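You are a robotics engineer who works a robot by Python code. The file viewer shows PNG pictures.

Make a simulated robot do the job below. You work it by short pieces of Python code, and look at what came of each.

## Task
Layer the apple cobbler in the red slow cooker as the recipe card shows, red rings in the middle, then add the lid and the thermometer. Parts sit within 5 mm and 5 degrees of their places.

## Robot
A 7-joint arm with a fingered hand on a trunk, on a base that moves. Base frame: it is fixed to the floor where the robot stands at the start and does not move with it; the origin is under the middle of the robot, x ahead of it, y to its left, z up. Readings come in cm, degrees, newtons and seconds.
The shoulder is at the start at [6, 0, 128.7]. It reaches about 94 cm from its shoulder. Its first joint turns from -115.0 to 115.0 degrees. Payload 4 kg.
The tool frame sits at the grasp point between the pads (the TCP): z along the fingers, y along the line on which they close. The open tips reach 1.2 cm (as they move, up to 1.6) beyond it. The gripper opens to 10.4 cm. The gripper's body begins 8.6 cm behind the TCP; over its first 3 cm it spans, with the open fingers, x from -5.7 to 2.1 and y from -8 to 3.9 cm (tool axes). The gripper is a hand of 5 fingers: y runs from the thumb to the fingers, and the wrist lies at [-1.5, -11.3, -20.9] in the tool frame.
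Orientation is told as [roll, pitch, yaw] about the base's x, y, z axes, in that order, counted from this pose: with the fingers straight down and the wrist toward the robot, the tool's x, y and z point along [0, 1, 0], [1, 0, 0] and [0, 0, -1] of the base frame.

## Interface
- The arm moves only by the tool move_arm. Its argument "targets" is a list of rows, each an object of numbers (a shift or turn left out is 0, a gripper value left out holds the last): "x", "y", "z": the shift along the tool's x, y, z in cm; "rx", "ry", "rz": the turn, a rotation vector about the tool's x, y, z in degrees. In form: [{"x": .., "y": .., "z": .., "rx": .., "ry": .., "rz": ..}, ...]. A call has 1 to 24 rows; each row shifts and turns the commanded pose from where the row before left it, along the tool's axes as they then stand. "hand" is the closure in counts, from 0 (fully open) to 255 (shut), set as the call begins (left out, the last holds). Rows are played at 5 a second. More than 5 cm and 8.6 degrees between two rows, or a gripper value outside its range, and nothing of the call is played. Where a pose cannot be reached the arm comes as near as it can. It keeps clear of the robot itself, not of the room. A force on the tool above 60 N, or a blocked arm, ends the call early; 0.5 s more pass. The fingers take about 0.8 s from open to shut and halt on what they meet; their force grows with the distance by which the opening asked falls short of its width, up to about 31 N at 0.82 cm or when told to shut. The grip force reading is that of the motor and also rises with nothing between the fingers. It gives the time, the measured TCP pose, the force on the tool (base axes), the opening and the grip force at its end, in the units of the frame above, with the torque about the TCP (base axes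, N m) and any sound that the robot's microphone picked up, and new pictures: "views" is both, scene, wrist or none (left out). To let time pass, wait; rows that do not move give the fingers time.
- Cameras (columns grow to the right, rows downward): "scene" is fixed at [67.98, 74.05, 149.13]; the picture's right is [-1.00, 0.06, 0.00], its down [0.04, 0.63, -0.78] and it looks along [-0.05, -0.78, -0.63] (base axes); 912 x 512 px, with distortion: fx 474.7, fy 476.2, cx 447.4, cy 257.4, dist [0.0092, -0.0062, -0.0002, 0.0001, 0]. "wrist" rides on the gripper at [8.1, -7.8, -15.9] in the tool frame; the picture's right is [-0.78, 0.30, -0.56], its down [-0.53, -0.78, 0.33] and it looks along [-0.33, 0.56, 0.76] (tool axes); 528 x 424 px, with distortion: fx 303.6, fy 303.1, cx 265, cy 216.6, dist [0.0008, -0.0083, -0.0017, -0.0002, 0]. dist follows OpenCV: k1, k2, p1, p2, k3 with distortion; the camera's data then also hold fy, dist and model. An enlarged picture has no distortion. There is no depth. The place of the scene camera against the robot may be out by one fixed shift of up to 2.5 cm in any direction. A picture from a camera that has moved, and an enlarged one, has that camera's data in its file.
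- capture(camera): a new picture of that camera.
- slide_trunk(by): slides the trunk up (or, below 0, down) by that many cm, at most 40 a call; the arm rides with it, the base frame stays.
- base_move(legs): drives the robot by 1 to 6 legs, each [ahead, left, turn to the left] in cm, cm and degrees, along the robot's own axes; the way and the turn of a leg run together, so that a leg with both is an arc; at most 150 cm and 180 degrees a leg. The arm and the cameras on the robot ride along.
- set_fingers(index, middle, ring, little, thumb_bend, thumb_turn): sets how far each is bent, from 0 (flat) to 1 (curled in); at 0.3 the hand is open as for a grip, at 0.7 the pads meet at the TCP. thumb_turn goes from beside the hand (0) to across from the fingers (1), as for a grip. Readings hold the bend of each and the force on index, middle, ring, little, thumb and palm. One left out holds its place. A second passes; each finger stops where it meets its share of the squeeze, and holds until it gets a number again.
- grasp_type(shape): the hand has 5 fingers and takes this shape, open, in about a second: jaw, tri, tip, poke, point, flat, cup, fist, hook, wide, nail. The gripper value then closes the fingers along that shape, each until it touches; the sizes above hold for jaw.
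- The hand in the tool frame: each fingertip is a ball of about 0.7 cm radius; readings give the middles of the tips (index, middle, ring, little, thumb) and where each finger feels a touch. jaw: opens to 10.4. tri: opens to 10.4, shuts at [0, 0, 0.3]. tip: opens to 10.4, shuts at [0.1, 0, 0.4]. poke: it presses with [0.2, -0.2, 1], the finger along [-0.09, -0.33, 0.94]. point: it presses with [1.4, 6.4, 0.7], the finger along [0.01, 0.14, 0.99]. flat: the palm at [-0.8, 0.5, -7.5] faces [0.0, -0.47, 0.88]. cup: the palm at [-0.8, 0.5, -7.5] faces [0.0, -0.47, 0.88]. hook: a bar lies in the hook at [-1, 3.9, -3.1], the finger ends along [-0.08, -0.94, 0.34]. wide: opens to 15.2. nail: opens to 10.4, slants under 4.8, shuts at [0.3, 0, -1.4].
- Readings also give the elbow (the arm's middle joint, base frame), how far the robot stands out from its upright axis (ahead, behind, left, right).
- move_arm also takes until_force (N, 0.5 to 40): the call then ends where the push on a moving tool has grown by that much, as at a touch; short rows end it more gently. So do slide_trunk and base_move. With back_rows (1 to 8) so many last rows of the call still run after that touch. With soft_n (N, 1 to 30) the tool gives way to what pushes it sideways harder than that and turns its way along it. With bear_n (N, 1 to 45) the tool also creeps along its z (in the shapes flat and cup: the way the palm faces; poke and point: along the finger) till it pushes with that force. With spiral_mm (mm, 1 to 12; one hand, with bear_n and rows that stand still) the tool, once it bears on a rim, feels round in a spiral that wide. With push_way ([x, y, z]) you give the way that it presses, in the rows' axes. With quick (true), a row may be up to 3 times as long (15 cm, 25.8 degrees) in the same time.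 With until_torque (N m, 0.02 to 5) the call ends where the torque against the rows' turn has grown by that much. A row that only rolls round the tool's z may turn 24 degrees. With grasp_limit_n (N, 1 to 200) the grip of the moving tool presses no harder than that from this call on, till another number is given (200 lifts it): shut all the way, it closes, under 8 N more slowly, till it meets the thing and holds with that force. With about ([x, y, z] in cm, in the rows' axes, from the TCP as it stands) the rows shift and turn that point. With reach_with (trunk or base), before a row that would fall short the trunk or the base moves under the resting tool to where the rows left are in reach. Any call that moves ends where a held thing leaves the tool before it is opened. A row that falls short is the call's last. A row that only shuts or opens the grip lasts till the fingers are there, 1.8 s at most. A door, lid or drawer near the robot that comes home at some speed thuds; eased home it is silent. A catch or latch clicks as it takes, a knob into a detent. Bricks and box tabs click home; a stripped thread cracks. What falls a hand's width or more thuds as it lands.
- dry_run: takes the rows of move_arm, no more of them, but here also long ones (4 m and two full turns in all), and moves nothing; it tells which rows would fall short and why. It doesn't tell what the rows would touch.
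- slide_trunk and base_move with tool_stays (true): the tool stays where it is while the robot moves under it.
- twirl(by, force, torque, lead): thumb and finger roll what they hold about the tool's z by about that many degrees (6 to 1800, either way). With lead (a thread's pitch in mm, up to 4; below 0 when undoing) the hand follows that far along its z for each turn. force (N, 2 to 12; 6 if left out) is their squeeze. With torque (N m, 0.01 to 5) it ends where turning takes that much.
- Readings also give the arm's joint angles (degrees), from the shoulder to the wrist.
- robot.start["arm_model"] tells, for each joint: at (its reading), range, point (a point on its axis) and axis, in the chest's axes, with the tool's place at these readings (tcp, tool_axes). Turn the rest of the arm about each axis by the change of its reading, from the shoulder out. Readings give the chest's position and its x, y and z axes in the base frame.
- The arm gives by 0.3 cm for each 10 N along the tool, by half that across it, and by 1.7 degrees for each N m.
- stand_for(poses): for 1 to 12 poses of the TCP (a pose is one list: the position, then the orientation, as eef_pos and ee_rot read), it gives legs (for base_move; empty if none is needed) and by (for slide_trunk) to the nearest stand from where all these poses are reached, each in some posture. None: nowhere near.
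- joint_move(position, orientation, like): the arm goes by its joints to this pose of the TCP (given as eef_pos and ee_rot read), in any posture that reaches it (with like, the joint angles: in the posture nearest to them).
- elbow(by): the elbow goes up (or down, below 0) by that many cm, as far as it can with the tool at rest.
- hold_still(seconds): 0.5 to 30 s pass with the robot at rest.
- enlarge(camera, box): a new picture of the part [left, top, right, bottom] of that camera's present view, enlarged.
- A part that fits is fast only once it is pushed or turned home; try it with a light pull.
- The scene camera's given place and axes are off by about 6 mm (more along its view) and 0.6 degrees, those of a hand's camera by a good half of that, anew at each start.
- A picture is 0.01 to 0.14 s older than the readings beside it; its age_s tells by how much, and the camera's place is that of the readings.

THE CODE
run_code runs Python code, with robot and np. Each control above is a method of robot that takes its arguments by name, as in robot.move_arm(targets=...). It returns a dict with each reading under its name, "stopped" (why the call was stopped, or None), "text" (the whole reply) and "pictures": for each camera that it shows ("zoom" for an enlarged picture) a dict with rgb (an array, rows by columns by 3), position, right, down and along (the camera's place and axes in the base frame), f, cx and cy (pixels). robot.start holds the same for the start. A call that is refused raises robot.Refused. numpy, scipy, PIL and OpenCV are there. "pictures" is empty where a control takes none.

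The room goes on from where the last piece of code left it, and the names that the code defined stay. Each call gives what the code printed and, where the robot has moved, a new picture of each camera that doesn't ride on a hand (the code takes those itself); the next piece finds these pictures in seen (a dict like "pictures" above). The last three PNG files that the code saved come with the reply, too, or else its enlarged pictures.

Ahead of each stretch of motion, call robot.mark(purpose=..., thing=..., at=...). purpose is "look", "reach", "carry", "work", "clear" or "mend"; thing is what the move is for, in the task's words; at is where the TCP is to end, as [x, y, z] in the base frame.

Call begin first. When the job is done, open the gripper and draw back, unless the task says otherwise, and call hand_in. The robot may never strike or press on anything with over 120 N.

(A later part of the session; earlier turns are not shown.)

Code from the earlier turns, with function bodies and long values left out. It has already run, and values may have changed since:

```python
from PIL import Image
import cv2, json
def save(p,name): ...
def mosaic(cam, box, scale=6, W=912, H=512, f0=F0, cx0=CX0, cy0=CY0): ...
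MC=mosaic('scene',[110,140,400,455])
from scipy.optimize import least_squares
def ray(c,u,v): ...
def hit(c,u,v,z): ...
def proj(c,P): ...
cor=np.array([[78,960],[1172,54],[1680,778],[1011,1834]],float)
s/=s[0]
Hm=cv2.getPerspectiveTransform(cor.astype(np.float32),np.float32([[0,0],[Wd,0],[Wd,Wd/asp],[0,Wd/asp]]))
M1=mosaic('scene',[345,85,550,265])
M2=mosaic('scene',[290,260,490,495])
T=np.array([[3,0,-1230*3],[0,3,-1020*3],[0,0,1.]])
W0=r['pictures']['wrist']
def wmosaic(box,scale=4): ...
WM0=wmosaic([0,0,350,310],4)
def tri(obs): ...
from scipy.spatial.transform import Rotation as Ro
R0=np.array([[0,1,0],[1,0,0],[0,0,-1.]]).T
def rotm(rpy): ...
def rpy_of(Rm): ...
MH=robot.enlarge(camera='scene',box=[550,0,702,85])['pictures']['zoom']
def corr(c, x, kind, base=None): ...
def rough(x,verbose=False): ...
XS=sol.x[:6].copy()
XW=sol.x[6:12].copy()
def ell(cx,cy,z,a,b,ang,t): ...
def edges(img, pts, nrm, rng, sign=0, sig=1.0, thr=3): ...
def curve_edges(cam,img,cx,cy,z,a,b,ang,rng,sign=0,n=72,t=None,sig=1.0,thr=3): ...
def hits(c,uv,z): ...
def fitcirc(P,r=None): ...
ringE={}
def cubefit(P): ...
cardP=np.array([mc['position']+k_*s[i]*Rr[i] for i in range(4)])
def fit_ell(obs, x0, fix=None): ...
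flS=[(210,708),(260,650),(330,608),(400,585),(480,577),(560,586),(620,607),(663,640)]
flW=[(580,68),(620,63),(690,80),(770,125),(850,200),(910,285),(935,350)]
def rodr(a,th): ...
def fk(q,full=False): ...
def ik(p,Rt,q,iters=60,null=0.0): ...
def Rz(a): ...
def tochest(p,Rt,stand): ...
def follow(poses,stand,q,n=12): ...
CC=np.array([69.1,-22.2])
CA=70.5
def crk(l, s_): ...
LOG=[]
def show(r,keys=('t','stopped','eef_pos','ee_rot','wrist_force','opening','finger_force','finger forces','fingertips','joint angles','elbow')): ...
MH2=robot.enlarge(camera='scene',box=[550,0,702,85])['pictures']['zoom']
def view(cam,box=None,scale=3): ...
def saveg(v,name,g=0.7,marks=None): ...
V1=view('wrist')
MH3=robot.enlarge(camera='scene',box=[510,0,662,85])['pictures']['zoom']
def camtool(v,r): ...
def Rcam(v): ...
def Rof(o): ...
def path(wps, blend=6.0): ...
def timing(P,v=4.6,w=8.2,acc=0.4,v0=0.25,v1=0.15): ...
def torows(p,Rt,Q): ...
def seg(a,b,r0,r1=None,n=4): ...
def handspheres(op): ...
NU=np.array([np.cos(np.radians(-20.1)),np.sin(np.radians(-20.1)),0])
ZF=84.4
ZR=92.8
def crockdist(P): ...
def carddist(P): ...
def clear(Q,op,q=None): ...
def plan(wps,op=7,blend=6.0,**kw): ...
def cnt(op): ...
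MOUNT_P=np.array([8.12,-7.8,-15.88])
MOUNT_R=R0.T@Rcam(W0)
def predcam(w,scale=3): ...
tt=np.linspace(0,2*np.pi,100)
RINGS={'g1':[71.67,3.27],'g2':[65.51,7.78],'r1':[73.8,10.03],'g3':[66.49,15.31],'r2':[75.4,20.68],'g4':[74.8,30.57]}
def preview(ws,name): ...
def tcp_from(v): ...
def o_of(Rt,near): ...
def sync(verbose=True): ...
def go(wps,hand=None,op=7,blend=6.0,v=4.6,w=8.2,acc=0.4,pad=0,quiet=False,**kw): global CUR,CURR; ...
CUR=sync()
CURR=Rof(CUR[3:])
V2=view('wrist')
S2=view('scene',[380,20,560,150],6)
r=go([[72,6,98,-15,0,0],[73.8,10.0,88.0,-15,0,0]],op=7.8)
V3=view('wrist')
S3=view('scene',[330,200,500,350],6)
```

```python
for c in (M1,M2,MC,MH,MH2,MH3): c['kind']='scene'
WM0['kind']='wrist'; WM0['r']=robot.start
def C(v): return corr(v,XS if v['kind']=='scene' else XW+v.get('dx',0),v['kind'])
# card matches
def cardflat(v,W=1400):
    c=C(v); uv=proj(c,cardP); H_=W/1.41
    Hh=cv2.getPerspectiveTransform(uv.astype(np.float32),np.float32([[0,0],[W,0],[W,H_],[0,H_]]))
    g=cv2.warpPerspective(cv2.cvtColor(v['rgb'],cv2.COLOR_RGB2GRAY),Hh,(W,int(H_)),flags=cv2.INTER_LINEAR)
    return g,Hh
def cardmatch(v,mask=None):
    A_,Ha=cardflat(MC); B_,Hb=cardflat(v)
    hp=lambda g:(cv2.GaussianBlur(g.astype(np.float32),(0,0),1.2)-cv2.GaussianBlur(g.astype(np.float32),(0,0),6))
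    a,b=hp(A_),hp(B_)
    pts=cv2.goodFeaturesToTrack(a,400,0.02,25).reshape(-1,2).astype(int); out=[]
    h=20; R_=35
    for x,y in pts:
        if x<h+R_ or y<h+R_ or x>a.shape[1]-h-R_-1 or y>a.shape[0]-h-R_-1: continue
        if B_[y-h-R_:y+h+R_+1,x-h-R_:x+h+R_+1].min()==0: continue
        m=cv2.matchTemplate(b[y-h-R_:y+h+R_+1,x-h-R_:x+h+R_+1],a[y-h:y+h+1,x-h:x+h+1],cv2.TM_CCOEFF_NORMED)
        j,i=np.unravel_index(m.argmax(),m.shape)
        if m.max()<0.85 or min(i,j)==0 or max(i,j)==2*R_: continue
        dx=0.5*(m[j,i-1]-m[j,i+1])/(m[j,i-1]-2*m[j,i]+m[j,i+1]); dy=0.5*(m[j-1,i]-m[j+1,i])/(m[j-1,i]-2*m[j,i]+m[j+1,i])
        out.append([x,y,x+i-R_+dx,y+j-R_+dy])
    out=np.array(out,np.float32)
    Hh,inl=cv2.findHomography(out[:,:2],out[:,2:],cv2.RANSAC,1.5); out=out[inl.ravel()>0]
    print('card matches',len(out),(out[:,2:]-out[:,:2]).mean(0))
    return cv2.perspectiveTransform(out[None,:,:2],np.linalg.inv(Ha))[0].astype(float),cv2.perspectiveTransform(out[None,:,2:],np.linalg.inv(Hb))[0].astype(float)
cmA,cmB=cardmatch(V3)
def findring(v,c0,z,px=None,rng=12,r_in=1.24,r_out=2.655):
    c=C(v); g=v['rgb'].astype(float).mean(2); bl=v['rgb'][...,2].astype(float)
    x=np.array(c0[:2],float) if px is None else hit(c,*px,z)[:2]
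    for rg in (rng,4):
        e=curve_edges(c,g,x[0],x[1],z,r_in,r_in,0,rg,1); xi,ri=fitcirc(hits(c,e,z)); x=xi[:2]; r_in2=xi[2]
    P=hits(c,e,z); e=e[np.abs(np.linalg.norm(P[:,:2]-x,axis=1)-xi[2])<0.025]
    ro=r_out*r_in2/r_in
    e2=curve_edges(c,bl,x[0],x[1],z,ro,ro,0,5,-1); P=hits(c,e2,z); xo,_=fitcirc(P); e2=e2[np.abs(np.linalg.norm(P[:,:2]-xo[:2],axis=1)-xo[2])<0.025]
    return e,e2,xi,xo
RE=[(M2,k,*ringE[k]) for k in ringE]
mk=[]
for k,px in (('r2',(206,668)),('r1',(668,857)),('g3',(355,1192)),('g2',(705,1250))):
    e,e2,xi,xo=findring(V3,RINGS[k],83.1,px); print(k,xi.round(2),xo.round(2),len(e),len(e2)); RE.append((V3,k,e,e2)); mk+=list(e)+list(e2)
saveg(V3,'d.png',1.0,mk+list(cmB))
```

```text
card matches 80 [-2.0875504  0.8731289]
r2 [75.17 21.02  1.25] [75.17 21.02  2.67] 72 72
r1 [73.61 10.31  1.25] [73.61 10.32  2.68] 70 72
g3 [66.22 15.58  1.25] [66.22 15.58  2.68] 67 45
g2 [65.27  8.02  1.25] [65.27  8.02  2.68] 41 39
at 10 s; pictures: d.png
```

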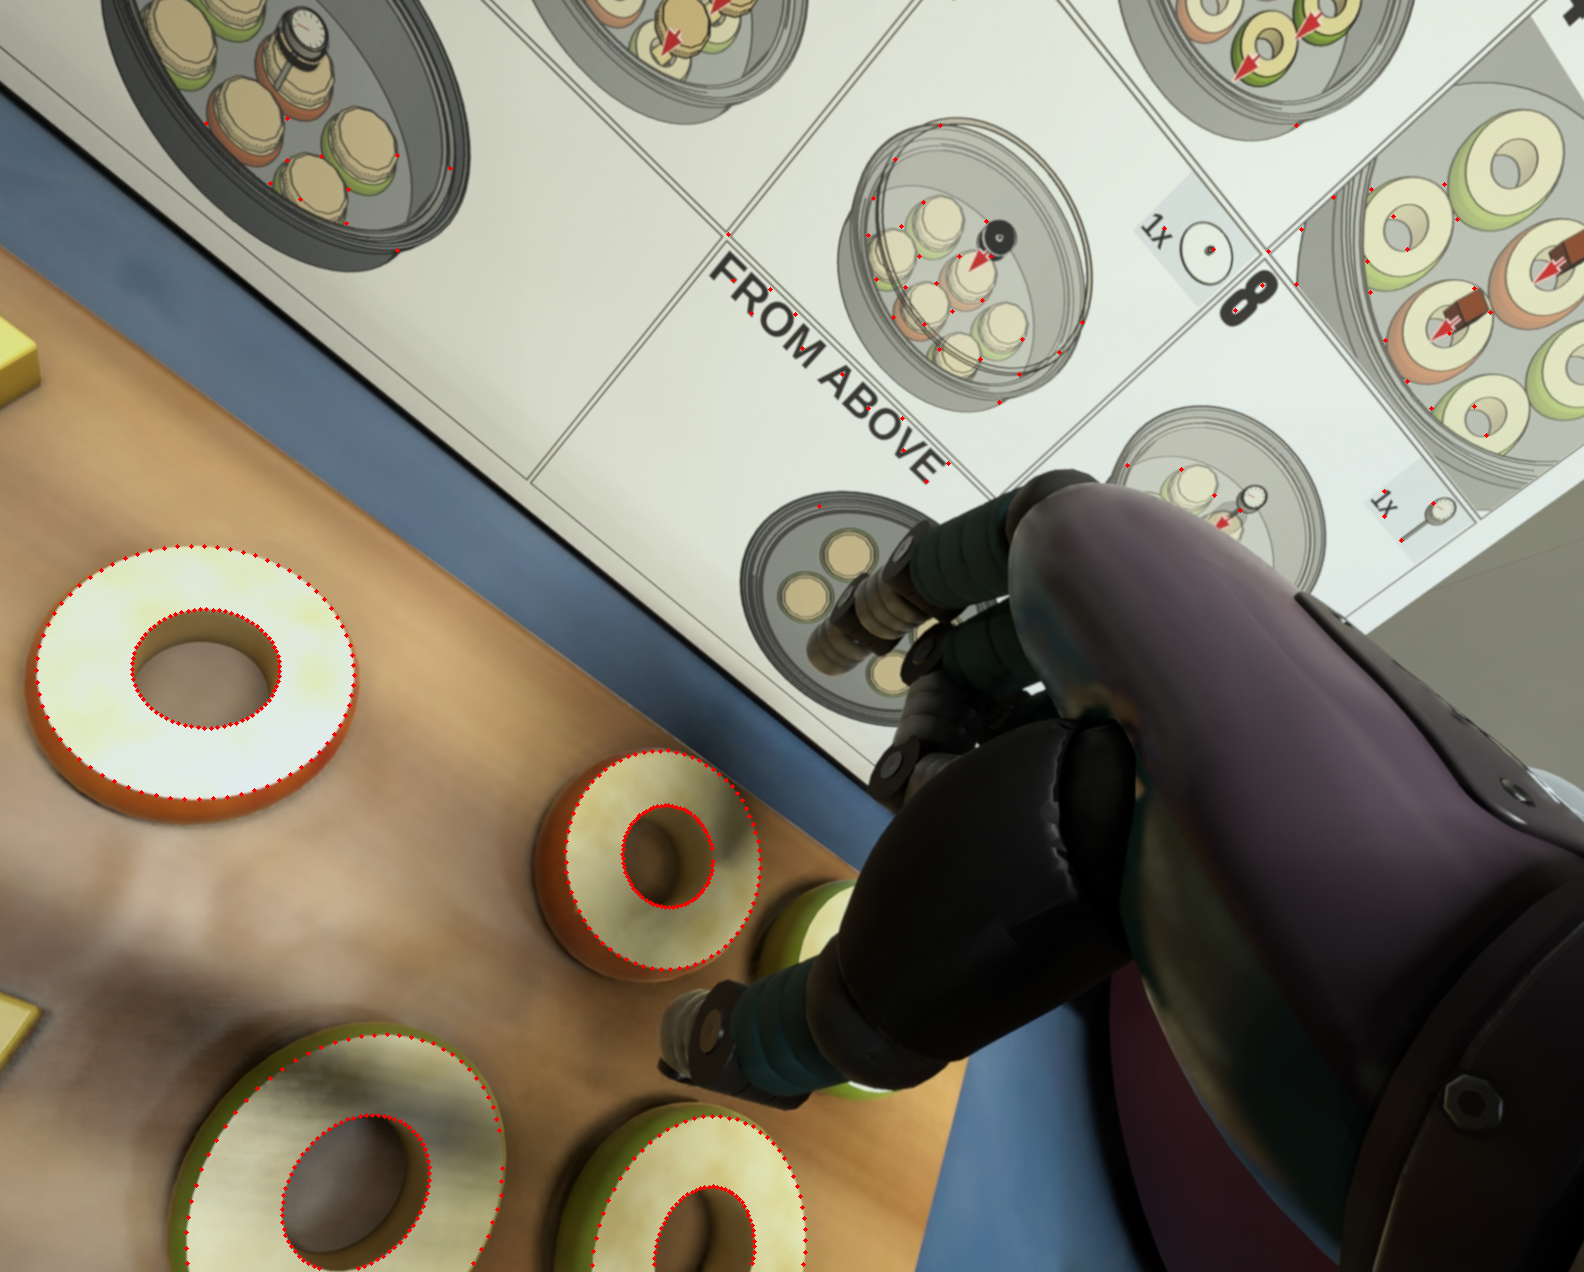

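```python
from scipy.interpolate import splprep, splev
def snap(v,pts,sign=0,rng=6,step=12,ch=None,thr=1.0,sig=1.2):
    img=v['rgb'].astype(float).mean(2) if ch is None else ch
    pts=np.array(pts,float)
    tck,u=splprep(pts.T,s=0,k=min(3,len(pts)-1)); L=np.linalg.norm(np.diff(pts,axis=0),axis=1).sum()
    uu=np.linspace(0,1,max(3,int(L/step))); p=np.array(splev(uu,tck)).T; tg=np.array(splev(uu,tck,der=1)).T; tg/=np.linalg.norm(tg,axis=1)[:,None]
    nr=np.stack([tg[:,1],-tg[:,0]],1); nr*=np.sign(((p-p.mean(0))*nr).sum(1).mean())
    e,ok=edges(img,p,nr,rng,sign,sig,thr); return e[ok]
FE=[(M1,snap(M1,flS,-1)),(WM0,snap(WM0,flW,-1)),(V1,snap(V1,[(190,3),(250,48),(305,110),(335,155),(349,188)],-1)),
    (V2,snap(V2,[(202,520),(235,468),(300,427),(395,414),(500,433),(600,478),(690,550),(750,640),(769,720),(750,795),(715,840),(682,864)],-1,rng=8))]
LE=[(V1,snap(V1,[(489,360),(505,312),(565,285),(640,298),(720,347),(785,415),(817,500),(800,560),(740,585),(660,569),(580,522),(520,450),(492,385)],0,ch=V1['rgb'][...,0].astype(float)-V1['rgb'][...,2],rng=4))]
def corner(v,p,win=5):
    g=cv2.cvtColor(v['rgb'],cv2.COLOR_RGB2GRAY); q=cv2.cornerSubPix(g,np.float32([[p]]),(win,win),(-1,-1),(3,30,0.01))[0,0]
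    return q.astype(float) if np.linalg.norm(q-p)<3 else np.array(p,float)
def crops(items,name,h=30,k=5):
    ims=[]
    for v,p in items:
        x,y=int(p[0]),int(p[1]); im=cv2.copyMakeBorder(v['rgb'],h,h,h,h,cv2.BORDER_CONSTANT)[y:y+2*h,x:x+2*h]
        im=cv2.resize((255*(im/255.)**0.7).astype(np.uint8),None,fx=k,fy=k,interpolation=cv2.INTER_CUBIC)
        q=((p[0]-x+h+.5)*k-.5,(p[1]-y+h+.5)*k-.5); cv2.drawMarker(im,(int(q[0]),int(q[1])),(255,0,0),cv2.MARKER_CROSS,9,1); ims.append(im)
    while len(ims)%6: ims.append(np.zeros_like(ims[0]))
    Image.fromarray(np.vstack([np.hstack(ims[i:i+6]) for i in range(0,len(ims),6)])).save(name)
PTS={'trayNL':[(M1,(985,626)),(WM0,(729,752)),(V1,(252,607)),(V2,(752,1234))],
'trayNR':[(M1,(1098,366)),(WM0,(1071,1173)),(V1,(667,855))],
'trayFR':[(M1,(818,325)),(WM0,(1211,999)),(V1,(750,670)),(V2,(1163,1072))],
'trayFL':[(WM0,(924,628)),(V1,(409,430)),(V2,(832,908))],
'knob':[(M1,(497,332)),(WM0,(1224,687)),(V1,(694,406))]}
TIPS=[(MH,0,(286.5,270.5),V1),]
tipobs=[(MH3,V1,0,(278,211)),(MH3,V1,4,(581,230)),(S2,V2,0,(398,644)),(S2,V2,4,(643,682)),(S3,V3,0,(241,526)),(S3,V3,4,(532,568))]
crops([o for k in PTS for o in PTS[k]]+[(o[0],o[3]) for o in tipobs],'crops.png')
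saveg(V2,'d.png',1.0,FE[3][1])
```

```text
at 10 s; pictures: crops.png, d.png
```

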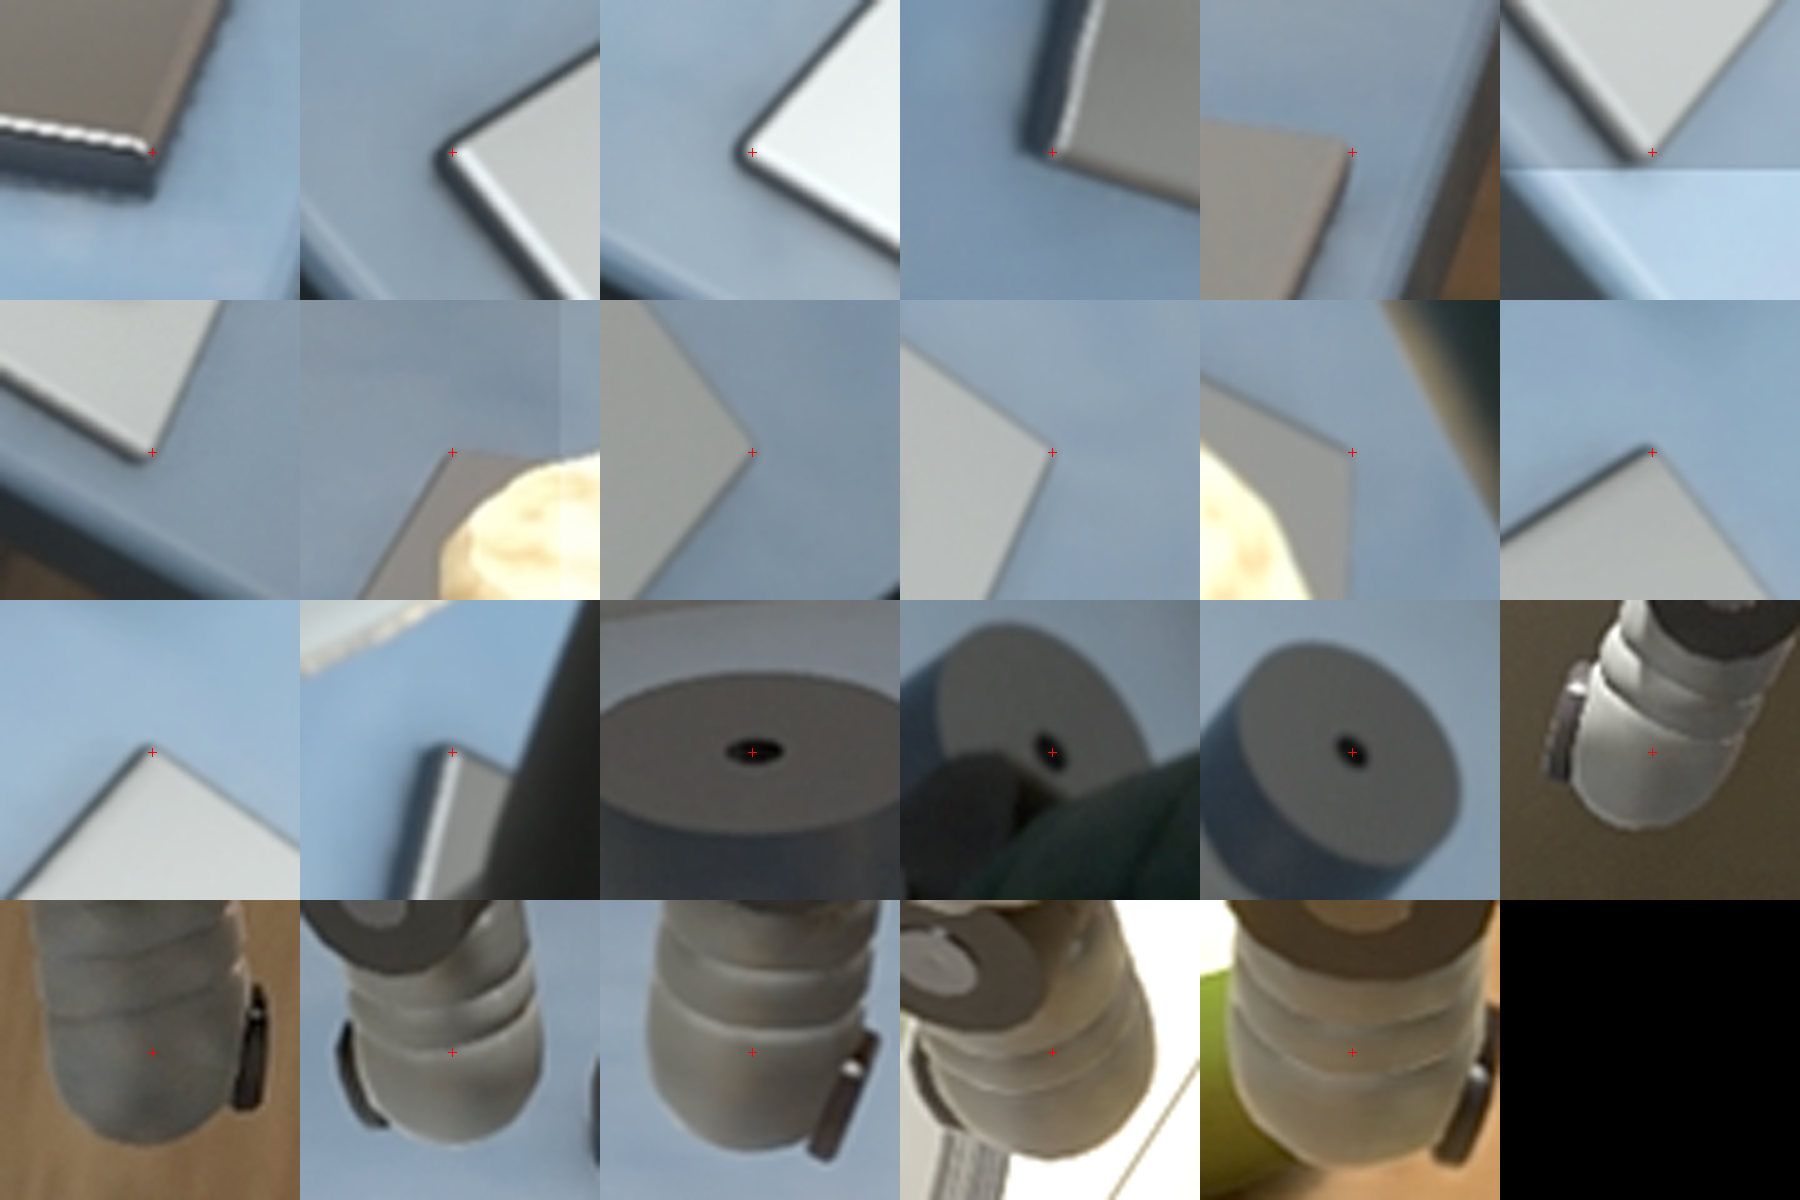

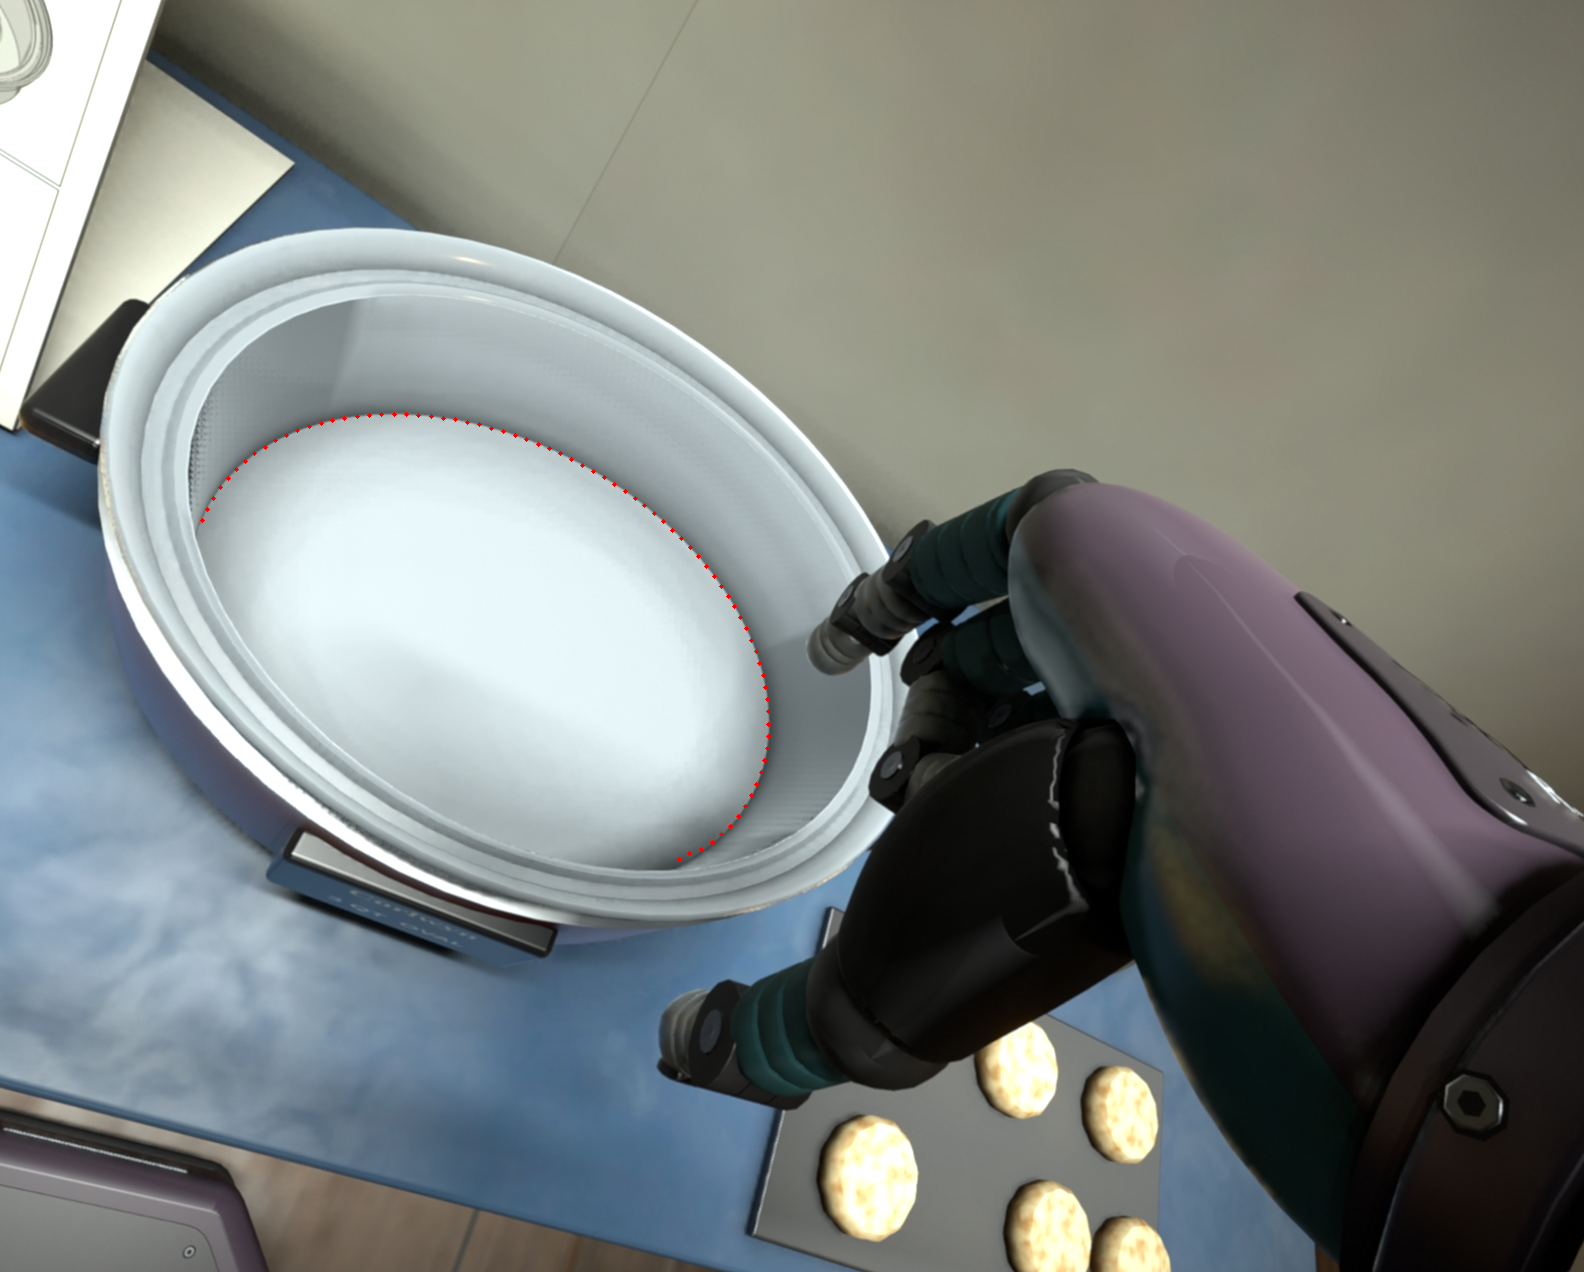

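```python
FE[3]=(V2,FE[3][1][:-3])
RIM=[(M1,snap(M1,[(108,590),(130,525),(200,455),(300,400),(400,372),(490,366),(600,381),(690,425)],-1,rng=5)),
(WM0,snap(WM0,[(885,8),(930,58),(980,125),(1030,215),(1054,290),(1050,350)],-1,rng=6)),
(V1,snap(V1,[(380,5),(410,52),(428,105),(431,150)],-1,rng=6)),
(V2,snap(V2,[(200,268),(280,238),(370,228),(480,242),(600,285),(720,358),(820,455),(880,540)],-1,rng=6))]
def elld(P,x):
    P=P[:,:2]-x[:2]; an=np.radians(x[5]); X=P@[np.cos(an),np.sin(an)]; Y=P@[-np.sin(an),np.cos(an)]
    q=np.sqrt((X/x[3])**2+(Y/x[4])**2); g=np.sqrt((X/x[3]**2)**2+(Y/x[4]**2)**2)/q
    return (q-1)/g
def dirs(c,uv):
    d=np.array(c['along'])[None]+np.outer((uv[:,0]-c['cx'])/c['f'],c['right'])+np.outer((uv[:,1]-c['cy'])/c['f'],c['down'])
    return d/np.linalg.norm(d,axis=1)[:,None]
def tubed(c,uv,x,rho):
    P=hits(c,uv,x[2]); d=dirs(c,uv); h=elld(P,x)
    n=np.stack([elld(P+[1e-3,0,0],x)-h,elld(P+[0,1e-3,0],x)-h],1)/1e-3
    dn=(d[:,:2]*n).sum(1); return h*np.abs(d[:,2])/np.hypot(dn,d[:,2])-rho
def tri2(c1,u1,c2,u2):
    d1,d2=dirs(c1,u1),dirs(c2,u2); w=c1['position']-c2['position']; b=(d1*d2).sum(1); d=d1@w; e=d2@w
    s1=(b*e-d)/(1-b*b); s2=(e-b*d)/(1-b*b); A_=c1['position']+d1*s1[:,None]; B_=c2['position']+d2*s2[:,None]
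    n=np.cross(d1,d2); n/=np.linalg.norm(n,axis=1)[:,None]
    return (A_+B_)/2,((A_-B_)*n).sum(1)
class Par:
    def __init__(s): s.d={}; s.n=0; s.x=[]
    def add(s,k,v): v=np.atleast_1d(np.array(v,float)); s.d[k]=slice(s.n,s.n+len(v)); s.n+=len(v); s.x+=list(v)
    def get(s,x): return {k:x[i] for k,i in s.d.items()}
WV=[WM0,V1,V2,V3]
def bundle(sv=0.03,sr=0.03,verbose=True):
    P_=Par(); P_.add('xs',XS); P_.add('xw',XW)
    for i,v in enumerate(WV): P_.add(f'v{i}',np.zeros(6))
    for k in RINGS: P_.add(k,RINGS[k])
    P_.add('ring',[83.1,1.25,2.67]); P_.add('floor',[69.1,-22.2,84.4,12.1,9.6,70.5]); P_.add('rim',[92.3,14.6,11.5,0.4]); P_.add('ztray',80.7)
    def f(x,vb=False):
        p=P_.get(x); cams={}
        def cm(v):
            if id(v) not in cams:
                if v['kind']=='scene': cams[id(v)]=corr(v,p['xs'],'scene')
                else: cams[id(v)]=corr(v,p['xw']+p['v%d'%[id(a) for a in WV].index(id(v))],'wrist')
            return cams[id(v)]
        R_={}
        R_['ring']=np.concatenate([np.r_[np.linalg.norm(hits(cm(v),e,p['ring'][0])[:,:2]-p[k],axis=1)-p['ring'][1],np.linalg.norm(hits(cm(v),e2,p['ring'][0])[:,:2]-p[k],axis=1)-p['ring'][2]] for v,k,e,e2 in RE])/0.04
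        R_['floor']=np.concatenate([elld(hits(cm(v),e,p['floor'][2]),p['floor']) for v,e in FE])/0.08
        xr=np.r_[p['floor'][:2],p['rim'][:3],p['floor'][5]]
        R_['rim']=np.r_[np.concatenate([tubed(cm(v),e,xr,p['rim'][3]) for v,e in RIM])/0.1,(p['rim'][3]-0.4)/0.1]
        Pc,g=tri2(cm(MC),cmA,cm(V3),cmB); Pm=Pc-Pc.mean(0); n=np.linalg.svd(Pm,full_matrices=False)[2][2]; n*=np.sign(n[2])
        R_['card']=np.r_[g/0.03,Pm@n/0.05]
        o=[]; pts={}
        for k,ob in PTS.items():
            Pk,_=tri([(cm(v),uv) for v,uv in ob]); pts[k]=Pk
            for v,uv in ob: o+=list((proj(cm(v),Pk)[0]-uv)/(0.6 if k=='knob' else 1.2))
            if k.startswith('tray'): o.append((Pk[2]-p['ztray'][0])/0.05)
        R_['pts']=np.array(o); o=[]
        for sv_,wv,i,uv in tipobs:
            tp,Rt=tcp_from(wv); o+=list((proj(cm(sv_),tp+Rt@np.array(wv['r']['fingertips'][i]))[0]-uv)/3)
        R_['tips']=np.array(o)
        R_['prior']=np.r_[p['xs'][:3]/1.5,p['xs'][3:]/0.45,p['xw'][:3]/0.25,p['xw'][3:]/0.25]
        R_['views']=np.concatenate([p[f'v{i}']/np.r_[[sv]*3,[sr]*3] for i in range(len(WV))])
        if vb:
            for k in R_: print(k,len(R_[k]),np.sqrt((R_[k]**2).mean()).round(2))
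            print('tips',R_['tips'].round(1)); print({k:v.round(2) for k,v in pts.items()})
        return np.concatenate(list(R_.values()))
    so=least_squares(f,P_.x,loss='soft_l1',f_scale=2.0,x_scale='jac'); p=P_.get(so.x)
    sd=P_.get(np.sqrt(np.diag(np.linalg.pinv(so.jac.T@so.jac))))
    if verbose:
        f(so.x,True); print('cost',so.cost)
        for k in p: print(k,p[k].round(3),'+-',sd[k].round(2))
    return p
p=bundle()
p2=bundle(0.15,0.15)
```

```text
ring 1342 0.11
floor 169 0.19
rim 168 0.09
card 160 0.19
pts 38 0.34
tips 12 0.92
prior 12 0.93
views 24 0.84
tips [ 0.2 -1.1  0.5 -0.7  0.   1.7  1.   1.5 -1.  -0.2  0.5 -0.8]
{'trayNL': array([ 44.83, -34.6 ,  80.59]), 'trayNR': array([ 35.1 , -59.53,  80.57]), 'trayFR': array([ 48.88, -64.96,  80.57]), 'trayFL': array([ 58.6 , -39.97,  80.58]), 'knob': array([ 65.89, -57.13,  84.49])}
cost 33.04012159912401
xs [-0.77  -0.44  -1.598  0.766 -0.206  0.361] +- [0.13 0.13 0.13 0.05 0.05 0.06]
xw [-0.104  0.062 -0.468 -0.045  0.086 -0.277] +- [0.08 0.09 0.13 0.07 0.06 0.05]
v0 [-0.001 -0.008 -0.     0.01   0.002  0.002] +- [0.03 0.03 0.03 0.03 0.03 0.03]
v1 [-0.03   0.025  0.    -0.022 -0.023 -0.044] +- [0.03 0.03 0.03 0.03 0.03 0.03]
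v2 [ 0.076 -0.03  -0.005  0.019  0.045  0.007] +- [0.04 0.03 0.03 0.03 0.04 0.03]
v3 [-0.022  0.012  0.    -0.009 -0.016  0.024] +- [0.03 0.03 0.03 0.03 0.03 0.03]
g1 [71.196  3.986] +- [0.05 0.14]
g2 [65.035  8.426] +- [0.05 0.14]
r1 [73.278 10.72 ] +- [0.05 0.13]
g3 [65.957 15.914] +- [0.06 0.13]
r2 [74.802 21.309] +- [0.06 0.13]
g4 [74.147 31.148] +- [0.07 0.12]
ring [83.403  1.238  2.646] +- [0.13 0.   0.01]
floor [ 68.94  -22.002  84.093  12.488   9.795  70.362] +- [0.06 0.14 0.1  0.02 0.03 0.29]
rim [92.66  14.53  11.366  0.393] +- [0.12 0.09 0.09 0.1 ]
ztray [80.58] +- [0.09]
ring 1342 0.11
floor 169 0.15
rim 168 0.08
card 160 0.19
pts 38 0.35
tips 12 0.9
prior 12 0.82
views 24 0.28
tips [-0.2 -1.2  0.2 -0.8 -0.1  1.7  0.8  1.5 -0.9 -0.1  0.6 -0.8]
{'trayNL': array([ 44.79, -34.74,  80.5 ]), 'trayNR': array([ 35.03, -59.66,  80.49]), 'trayFR': array([ 48.81, -65.1 ,  80.49]), 'trayFL': array([ 58.56, -40.13,  80.5 ]), 'knob': array([ 65.85, -57.31,  84.39])}
cost 23.94967034742256
xs [-0.712 -0.442 -1.571  0.78  -0.209  0.319] +- [0.17 0.15 0.15 0.05 0.06 0.09]
xw [-0.05   0.116 -0.333 -0.077  0.102 -0.207] +- [0.13 0.14 0.16 0.12 0.1  0.1 ]
v0 [-0.041  0.036 -0.048  0.001  0.018 -0.012] +- [0.12 0.13 0.12 0.11 0.1  0.09]
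v1 [-0.061  0.032 -0.029 -0.04   0.022 -0.097] +- [0.12 0.12 0.11 0.11 0.11 0.09]
v2 [ 0.104 -0.03  -0.02   0.014  0.055  0.021] +- [0.11 0.11 0.11 0.12 0.11 0.1 ]
v3 [-0.017  0.003 -0.004 -0.003 -0.059  0.014] +- [0.11 0.12 0.14 0.1  0.1  0.09]
g1 [71.214  3.844] +- [0.06 0.25]
g2 [65.042  8.298] +- [0.06 0.23]
r1 [73.304 10.589] +- [0.06 0.23]
g3 [65.972 15.799] +- [0.07 0.21]
r2 [74.841 21.199] +- [0.07 0.2 ]
g4 [74.192 31.059] +- [0.08 0.17]
ring [83.274  1.24   2.651] +- [0.23 0.01 0.01]
floor [ 68.942 -22.175  83.982  12.503   9.807  70.137] +- [0.06 0.22 0.15 0.04 0.04 0.32]
rim [92.576 14.538 11.371  0.387] +- [0.15 0.09 0.09 0.1 ]
ztray [80.495] +- [0.14]
at 10 s; pictures: none, as the robot has not moved
```

```python
p=bundle(0.07,0.05,False); XS=p['xs'].copy(); XW=p['xw'].copy()
for k in RINGS: RINGS[k]=p[k].copy()
ZRT=p['ring'][0]; CC=p['floor'][:2].copy(); ZF=p['floor'][2]; CA=p['floor'][5]; H0=CA-90; ZR=p['rim'][0]+p['rim'][3]
print(XS.round(2),XW.round(2),RINGS['r1'],ZRT,CC,ZF,CA,ZR)
def meas(r=None):
    r=LOG[-1] if r is None else r
    v=robot.capture(camera='wrist')['pictures']['wrist']; pc,Rt=tcp_from(v); w=np.r_[pc,o_of(Rt,CUR[3])]
    w2=np.r_[r['eef_pos'],o_of(rotm(r['ee_rot']),CUR[3])]
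    r['camw']=w; r['eefw']=w2
    print('cam-cmd',(w-CUR).round(2),'eef-cmd',(w2-CUR).round(2))
    return 0.6*w+0.4*w2
def grip(hand,limit=None,n=1):
    kw={} if limit is None else dict(grasp_limit_n=limit)
    r=robot.move_arm(targets=[{}]*n,hand=hand,**kw); LOG.append(r); r['cmd']=CUR.copy(); show(r); return r
m=meas(); err=m-CUR
t_=np.r_[RINGS['r1']+0.07*Rof(CUR[3:])[:2,1],ZRT-0.95+0.15+0.55]-err[:3]
r=go([[*t_,-15,0,0]],op=8,v=2.5)
m=meas(); print('ring rel tcp',Rof(m[3:]).T@(np.r_[RINGS['r1'],ZRT-0.95]-m[:3]))
r=grip(255,8); m=meas()
V4=view('wrist',[120,150,360,424],3); V4['r']=r; saveg(V4,'v4.png',0.8)
S4=view('scene',[340,250,490,334],6); saveg(S4,'s4.png',0.7)
```

```text
[-0.74 -0.44 -1.58  0.77 -0.21  0.34] [-0.06  0.09 -0.38 -0.07  0.08 -0.24] [73.29384248 10.63429822] 83.31752250158846 [ 68.94353174 -22.09934499] 84.0329932394743 70.2092061497973 93.00381973351445
cam-cmd [-0.11  0.12 -0.21 -0.14 -0.42  0.1 ] eef-cmd [-0.01  0.04 -0.24 -0.2  -0.2   0.1 ]
rows 5 {'crock': 11.1, 'card': 2.8, 'wall': 21.8, 'therm': 77.4}
t: 11.7; stopped: None; eef_pos: [73.37, 10.61, 83.31]; ee_rot: [-0.3, 0.1, -15.1]; wrist_force: [0.1, -0.4, -0.9]; opening: 7.97; finger_force: 0.0; finger forces: [0.0, 0.0, 0.1, 0.0, 0.0, 0.0]; fingertips: [[0.02, 4.61, 0.4], [-0.86, -0.44, -4.68], [-2.51, -0.73, -5.44], [-3.71, -0.89, -6.17], [-0.06, -4.76, 0.36]]; joint angles: [-39.8, 72.9, 5.4, 100.1, 48.4, -35.2, -14.9]; elbow: [59.04, 7.57, 139.09]
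cam-cmd [-0.11  0.06 -0.02 -0.06 -0.35  0.11] eef-cmd [-0.06  0.08  0.02 -0.1  -0.3   0.1 ]
ring rel tcp [ 0.03048714 -0.05190317  0.92146044]
t: 13.8; stopped: None; eef_pos: [73.37, 10.61, 83.3]; ee_rot: [-0.2, 0.1, -15.2]; wrist_force: [-0.8, 0.3, -0.2]; opening: 5.03; finger_force: 7.7; finger forces: [7.1, 0.1, 0.0, 0.1, 7.1, 0.0]; fingertips: [[-0.01, 3.2, 0.31], [-0.91, -0.33, -5.28], [-2.46, -0.74, -6.01], [-3.63, -0.78, -6.77], [0.01, -3.43, 0.39]]; joint angles: [-39.8, 73.0, 5.4, 100.0, 48.4, -35.2, -14.9]; elbow: [58.89, 7.22, 138.92]
cam-cmd [-0.11  0.06 -0.03 -0.08 -0.34  0.08] eef-cmd [-0.06  0.08  0.01 -0.2  -0.2   0.1 ]
at 14 s; pictures: scene, v4.png, s4.png
```

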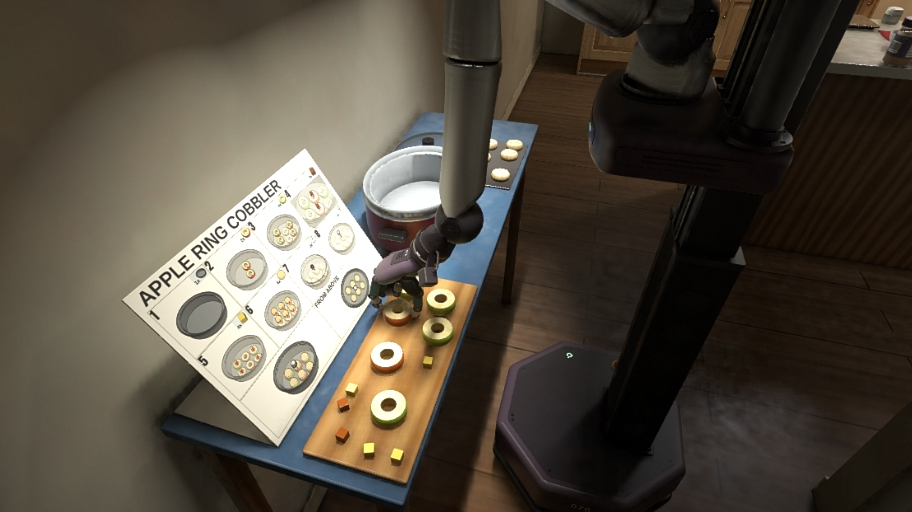

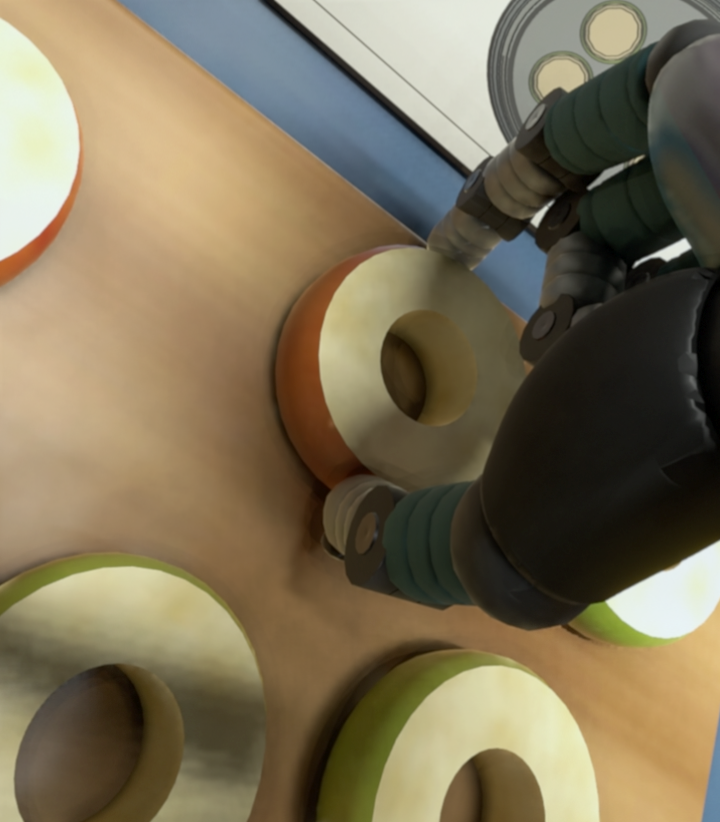

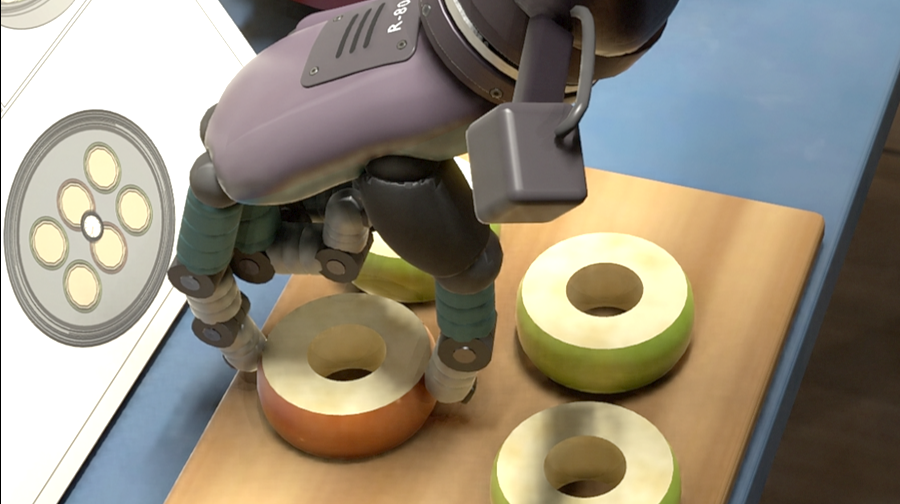

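```python
for v,px in ((V4,(428,367)),(S4,(347,353))):
    e,e2,xi,xo=findring(v,RINGS['r1'],ZRT,px); print(xi.round(3),xo.round(3),len(e),len(e2))
tp,Rt=tcp_from(V4); tipsb=tp+np.array(r['fingertips'])[[0,4]]@Rt.T; print(tipsb.round(2))
Z=robot.enlarge(camera='scene',box=[360,290,430,330])['pictures']['zoom']; Z['kind']='scene'
im=(255*(Z['rgb']/255.)**0.6).astype(np.uint8).copy(); c=C(Z)
for t_ in tipsb:
    q=proj(c,t_)[0]; rad=0.7*c['f']/((t_-c['position'])@c['along']); cv2.circle(im,(int(q[0]),int(q[1])),int(rad),(255,0,0),1)
for z,rr in ((ZRT,2.65),(ZRT-0.95,2.9),(ZRT-1.9,2.65)):
    cv2.polylines(im,[proj(c,ell(*RINGS['r1'],z,rr,rr,0,tt)).astype(np.int32)],False,(0,0,255),1)
Image.fromarray(im).save('d.png')
print(r['text'])
```

```text
[73.206 10.54   1.23 ] [73.212 10.543  2.643] 35 30
[73.247 10.725  1.195] [73.226 10.677  2.641] 32 46
[[76.41  9.74 82.94]
 [70.01 11.49 82.87]]
t: 13.8
eef_pos: [73.37, 10.61, 83.3]
ee_rot: [-0.2, 0.1, -15.2]
wrist_force: [-0.8, 0.3, -0.2]
mean force: [0.14, -0.06, 0.06]
moment: [0.03, 0.01, 0.0]
opening: 5.03
finger_force: 7.7
shape: tip
bend: [0.5, 0.97, 0.99, 1.0, 0.5, 1.0]
finger forces: [7.1, 0.1, 0.0, 0.1, 7.1, 0.0]
fingertips: [[-0.01, 3.2, 0.31], [-0.91, -0.33, -5.28], [-2.46, -0.74, -6.01], [-3.63, -0.78, -6.77], [0.01, -3.43, 0.39]]
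touch: [[-0.11, 2.69, 0.39], -, -, -, [0.17, -2.9, 0.31]]
joint angles: [-39.8, 73.0, 5.4, 100.0, 48.4, -35.2, -14.9]
elbow: [58.89, 7.22, 138.92]
joints allow a turn about the tool's z of: [310.0, -240.0]
trunk travel left (down, up): [-86.7, 12.3]
robot x, y, heading: [22.24, -1.87, -19.9]
stands out: [49.3, 27.6, 32.0, 27.6]
chest position: [22.25, -1.72, 128.67]
chest axes: [[0.9407, -0.3392, -0.0014], [0.3392, 0.9407, -0.0019], [0.0019, 0.0013, 1.0]]
at 14 s; pictures: d.png
```

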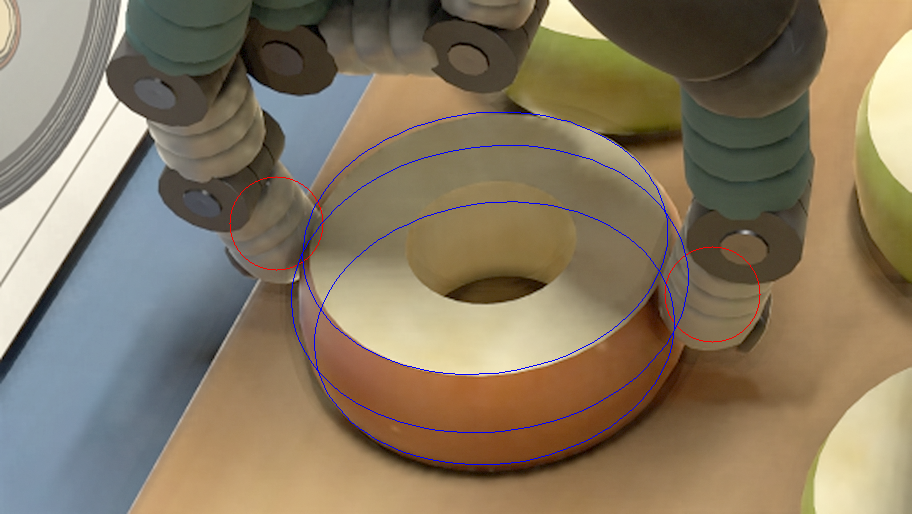

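```python
HELD=np.zeros((0,4))
def ringspheres(r=2.9,z=0.9,h=0.95): return np.array([[(r-h)*np.cos(a),(r-h)*np.sin(a),z,h*1.15] for a in np.linspace(0,2*np.pi,12,endpoint=False)])
def crockdist(P):
    a=np.radians(CA); d=P[:,:2]-CC; l=d@[np.cos(a),np.sin(a)]; s_=d@[np.sin(a),-np.cos(a)]
    def sd(A,B):
        q=np.sqrt((l/A)**2+(s_/B)**2)+1e-9; g=np.sqrt((l/A**2)**2+(s_/B**2)**2)/q+1e-9; return (q-1)/g
    def ringd(Ai,Bi,Ao,Bo,top):
        h=np.maximum(np.maximum(-sd(Ai,Bi),sd(Ao,Bo)),0); return np.hypot(h,np.maximum(P[:,2]-top,0))
    hd=np.linalg.norm(np.stack([np.maximum(np.abs(l)-18.2,0),np.maximum(np.abs(s_)-3.3,0),np.maximum(P[:,2]-89.5,0)],1),axis=1); hd[np.abs(l)<14]=99
    return np.minimum(np.minimum(ringd(12.5,9.8,15.3,12.1,ZR-1.0),ringd(13.8,10.8,15.3,12.1,ZR)),hd)
def clear(Q,op,q=None):
    HS=np.vstack([handspheres(op),HELD]); out={'crock':99,'card':99,'wall':99,'therm':99}
    Q=np.atleast_2d(Q)
    if len(Q)>1: Q=np.vstack([Q,(Q[1:]+Q[:-1])/2])
    for w in Q:
        P=w[:3]+HS[:,:3]@Rof(w[3:]).T; r_=HS[:,3]
        out['crock']=min(out['crock'],(crockdist(P)-r_).min()); out['card']=min(out['card'],(carddist(P)-r_).min())
        out['wall']=min(out['wall'],(93-P@NU-r_).min())
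        out['therm']=min(out['therm'],(np.hypot(np.linalg.norm(P[:,:2]-[54.8,-72.4],axis=1),np.maximum(P[:,2]-90.5,0))-1.5-r_).min())
    return {k:round(float(v),1) for k,v in out.items()}
mc=C(MC); Rr=[ray(mc,*p_) for p_ in cor]; k_=(80.45-mc['position'][2])/(s[3]*Rr[3][2]); cardP=np.array([mc['position']+k_*s[i]*Rr[i] for i in range(4)]); print(cardP.round(1))
# layout from the card: ring outlines against the crock outline
fa=cv2.warpPerspective(MC['rgb'],T@Hm,(1500,1140),flags=cv2.INTER_CUBIC).astype(float).mean(2)
def fit2d(c0,a,b,sign,rng=10,t=tt):
    pp=np.stack([c0[0]+a*np.cos(t),c0[1]+b*np.sin(t)],1); nr=np.stack([np.cos(t)/a,np.sin(t)/b],1); nr/=np.linalg.norm(nr,axis=1)[:,None]
    e,ok=edges(fa,pp,nr,rng,sign,2,0.5); e=e[ok]
    so=least_squares(lambda x: elld(e,np.r_[x[:2],0,x[2:],0]),[*c0,a,b],loss='soft_l1',f_scale=0.5); return so.x
print('outer',fit2d((746,571),628,491,1).round(1),'floor',fit2d((746,571),518,405,-1).round(1))
for c0 in ((478,438),(746,438),(1013,438),(478,704),(746,704),(1013,704)): print(fit2d(c0,124,124,1,6).round(1))
HELD=ringspheres()
PIT=6.4
tg=crk(0,PIT/2)
Q,rows=plan([[73.0,9.5,99.5,-20,0,0,7],[*tg,99.5,-48,0,0,6],[*tg,ZF+1.9+1.3,-50,0,0]],op=5.5)
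```

```text
[[104.6  30.1 106.6]
 [ 89.4  -9.5 106.4]
 [ 75.5  -4.2  80.2]
 [ 90.7  35.4  80.4]]
outer [745.2 570.8 628.1 491.6] floor [744.8 570.7 518.3 405.1]
[478.1 437.5 125.3 124.6]
[744.9 438.3 124.3 123.9]
[1012.3  438.7  125.1  124.4]
[478.5 703.4 124.8 124. ]
[745.3 704.1 124.6 124.1]
[1012.5  705.   125.   124.4]
rows 15 clear {'crock': 2.2, 'card': 4.3, 'wall': 13.1, 'therm': 44.2}
at 14 s; pictures: none, as the robot has not moved
```

```python
robot.mark(purpose='carry',thing='red apple ring',at=[float(tg[0]),float(tg[1]),round(ZF+1.9,1)])
r=go([[73.0,9.5,99.5,-20,0,0,7],[*tg,99.5,-48,0,0,6],[*tg,ZF+1.9+1.3,-50,0,0]],op=5.5)
m=meas()
V5=view('wrist'); V5['r']=r; saveg(V5,'v5.png',1.0)
S5=view('scene',[355,110,507,225],6); saveg(S5,'s5.png',1.0)
```

```text
rows 15 {'crock': 2.2, 'card': 4.3, 'wall': 13.1, 'therm': 44.2}
t: 17.5; stopped: None; eef_pos: [71.97, -23.18, 87.15]; ee_rot: [0.2, 0.2, -49.8]; wrist_force: [0.9, -0.3, -0.1]; opening: 4.99; finger_force: 7.8; finger forces: [7.4, 0.1, 0.1, 0.0, 7.5, 0.0]; fingertips: [[0.09, 3.15, 0.45], [-0.69, -0.2, -5.92], [-2.53, -0.46, -6.49], [-3.62, -0.65, -6.98], [0.01, -3.43, 0.39]]; joint angles: [-1.9, 66.3, -0.3, 104.7, 39.2, -29.5, -8.8]; elbow: [58.18, -13.76, 142.75]
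cam-cmd [-0.1   0.07 -0.05  0.16 -0.06  0.21] eef-cmd [ 0.02  0.   -0.08  0.2   0.2   0.2 ]
at 17 s; pictures: scene, v5.png, s5.png
```

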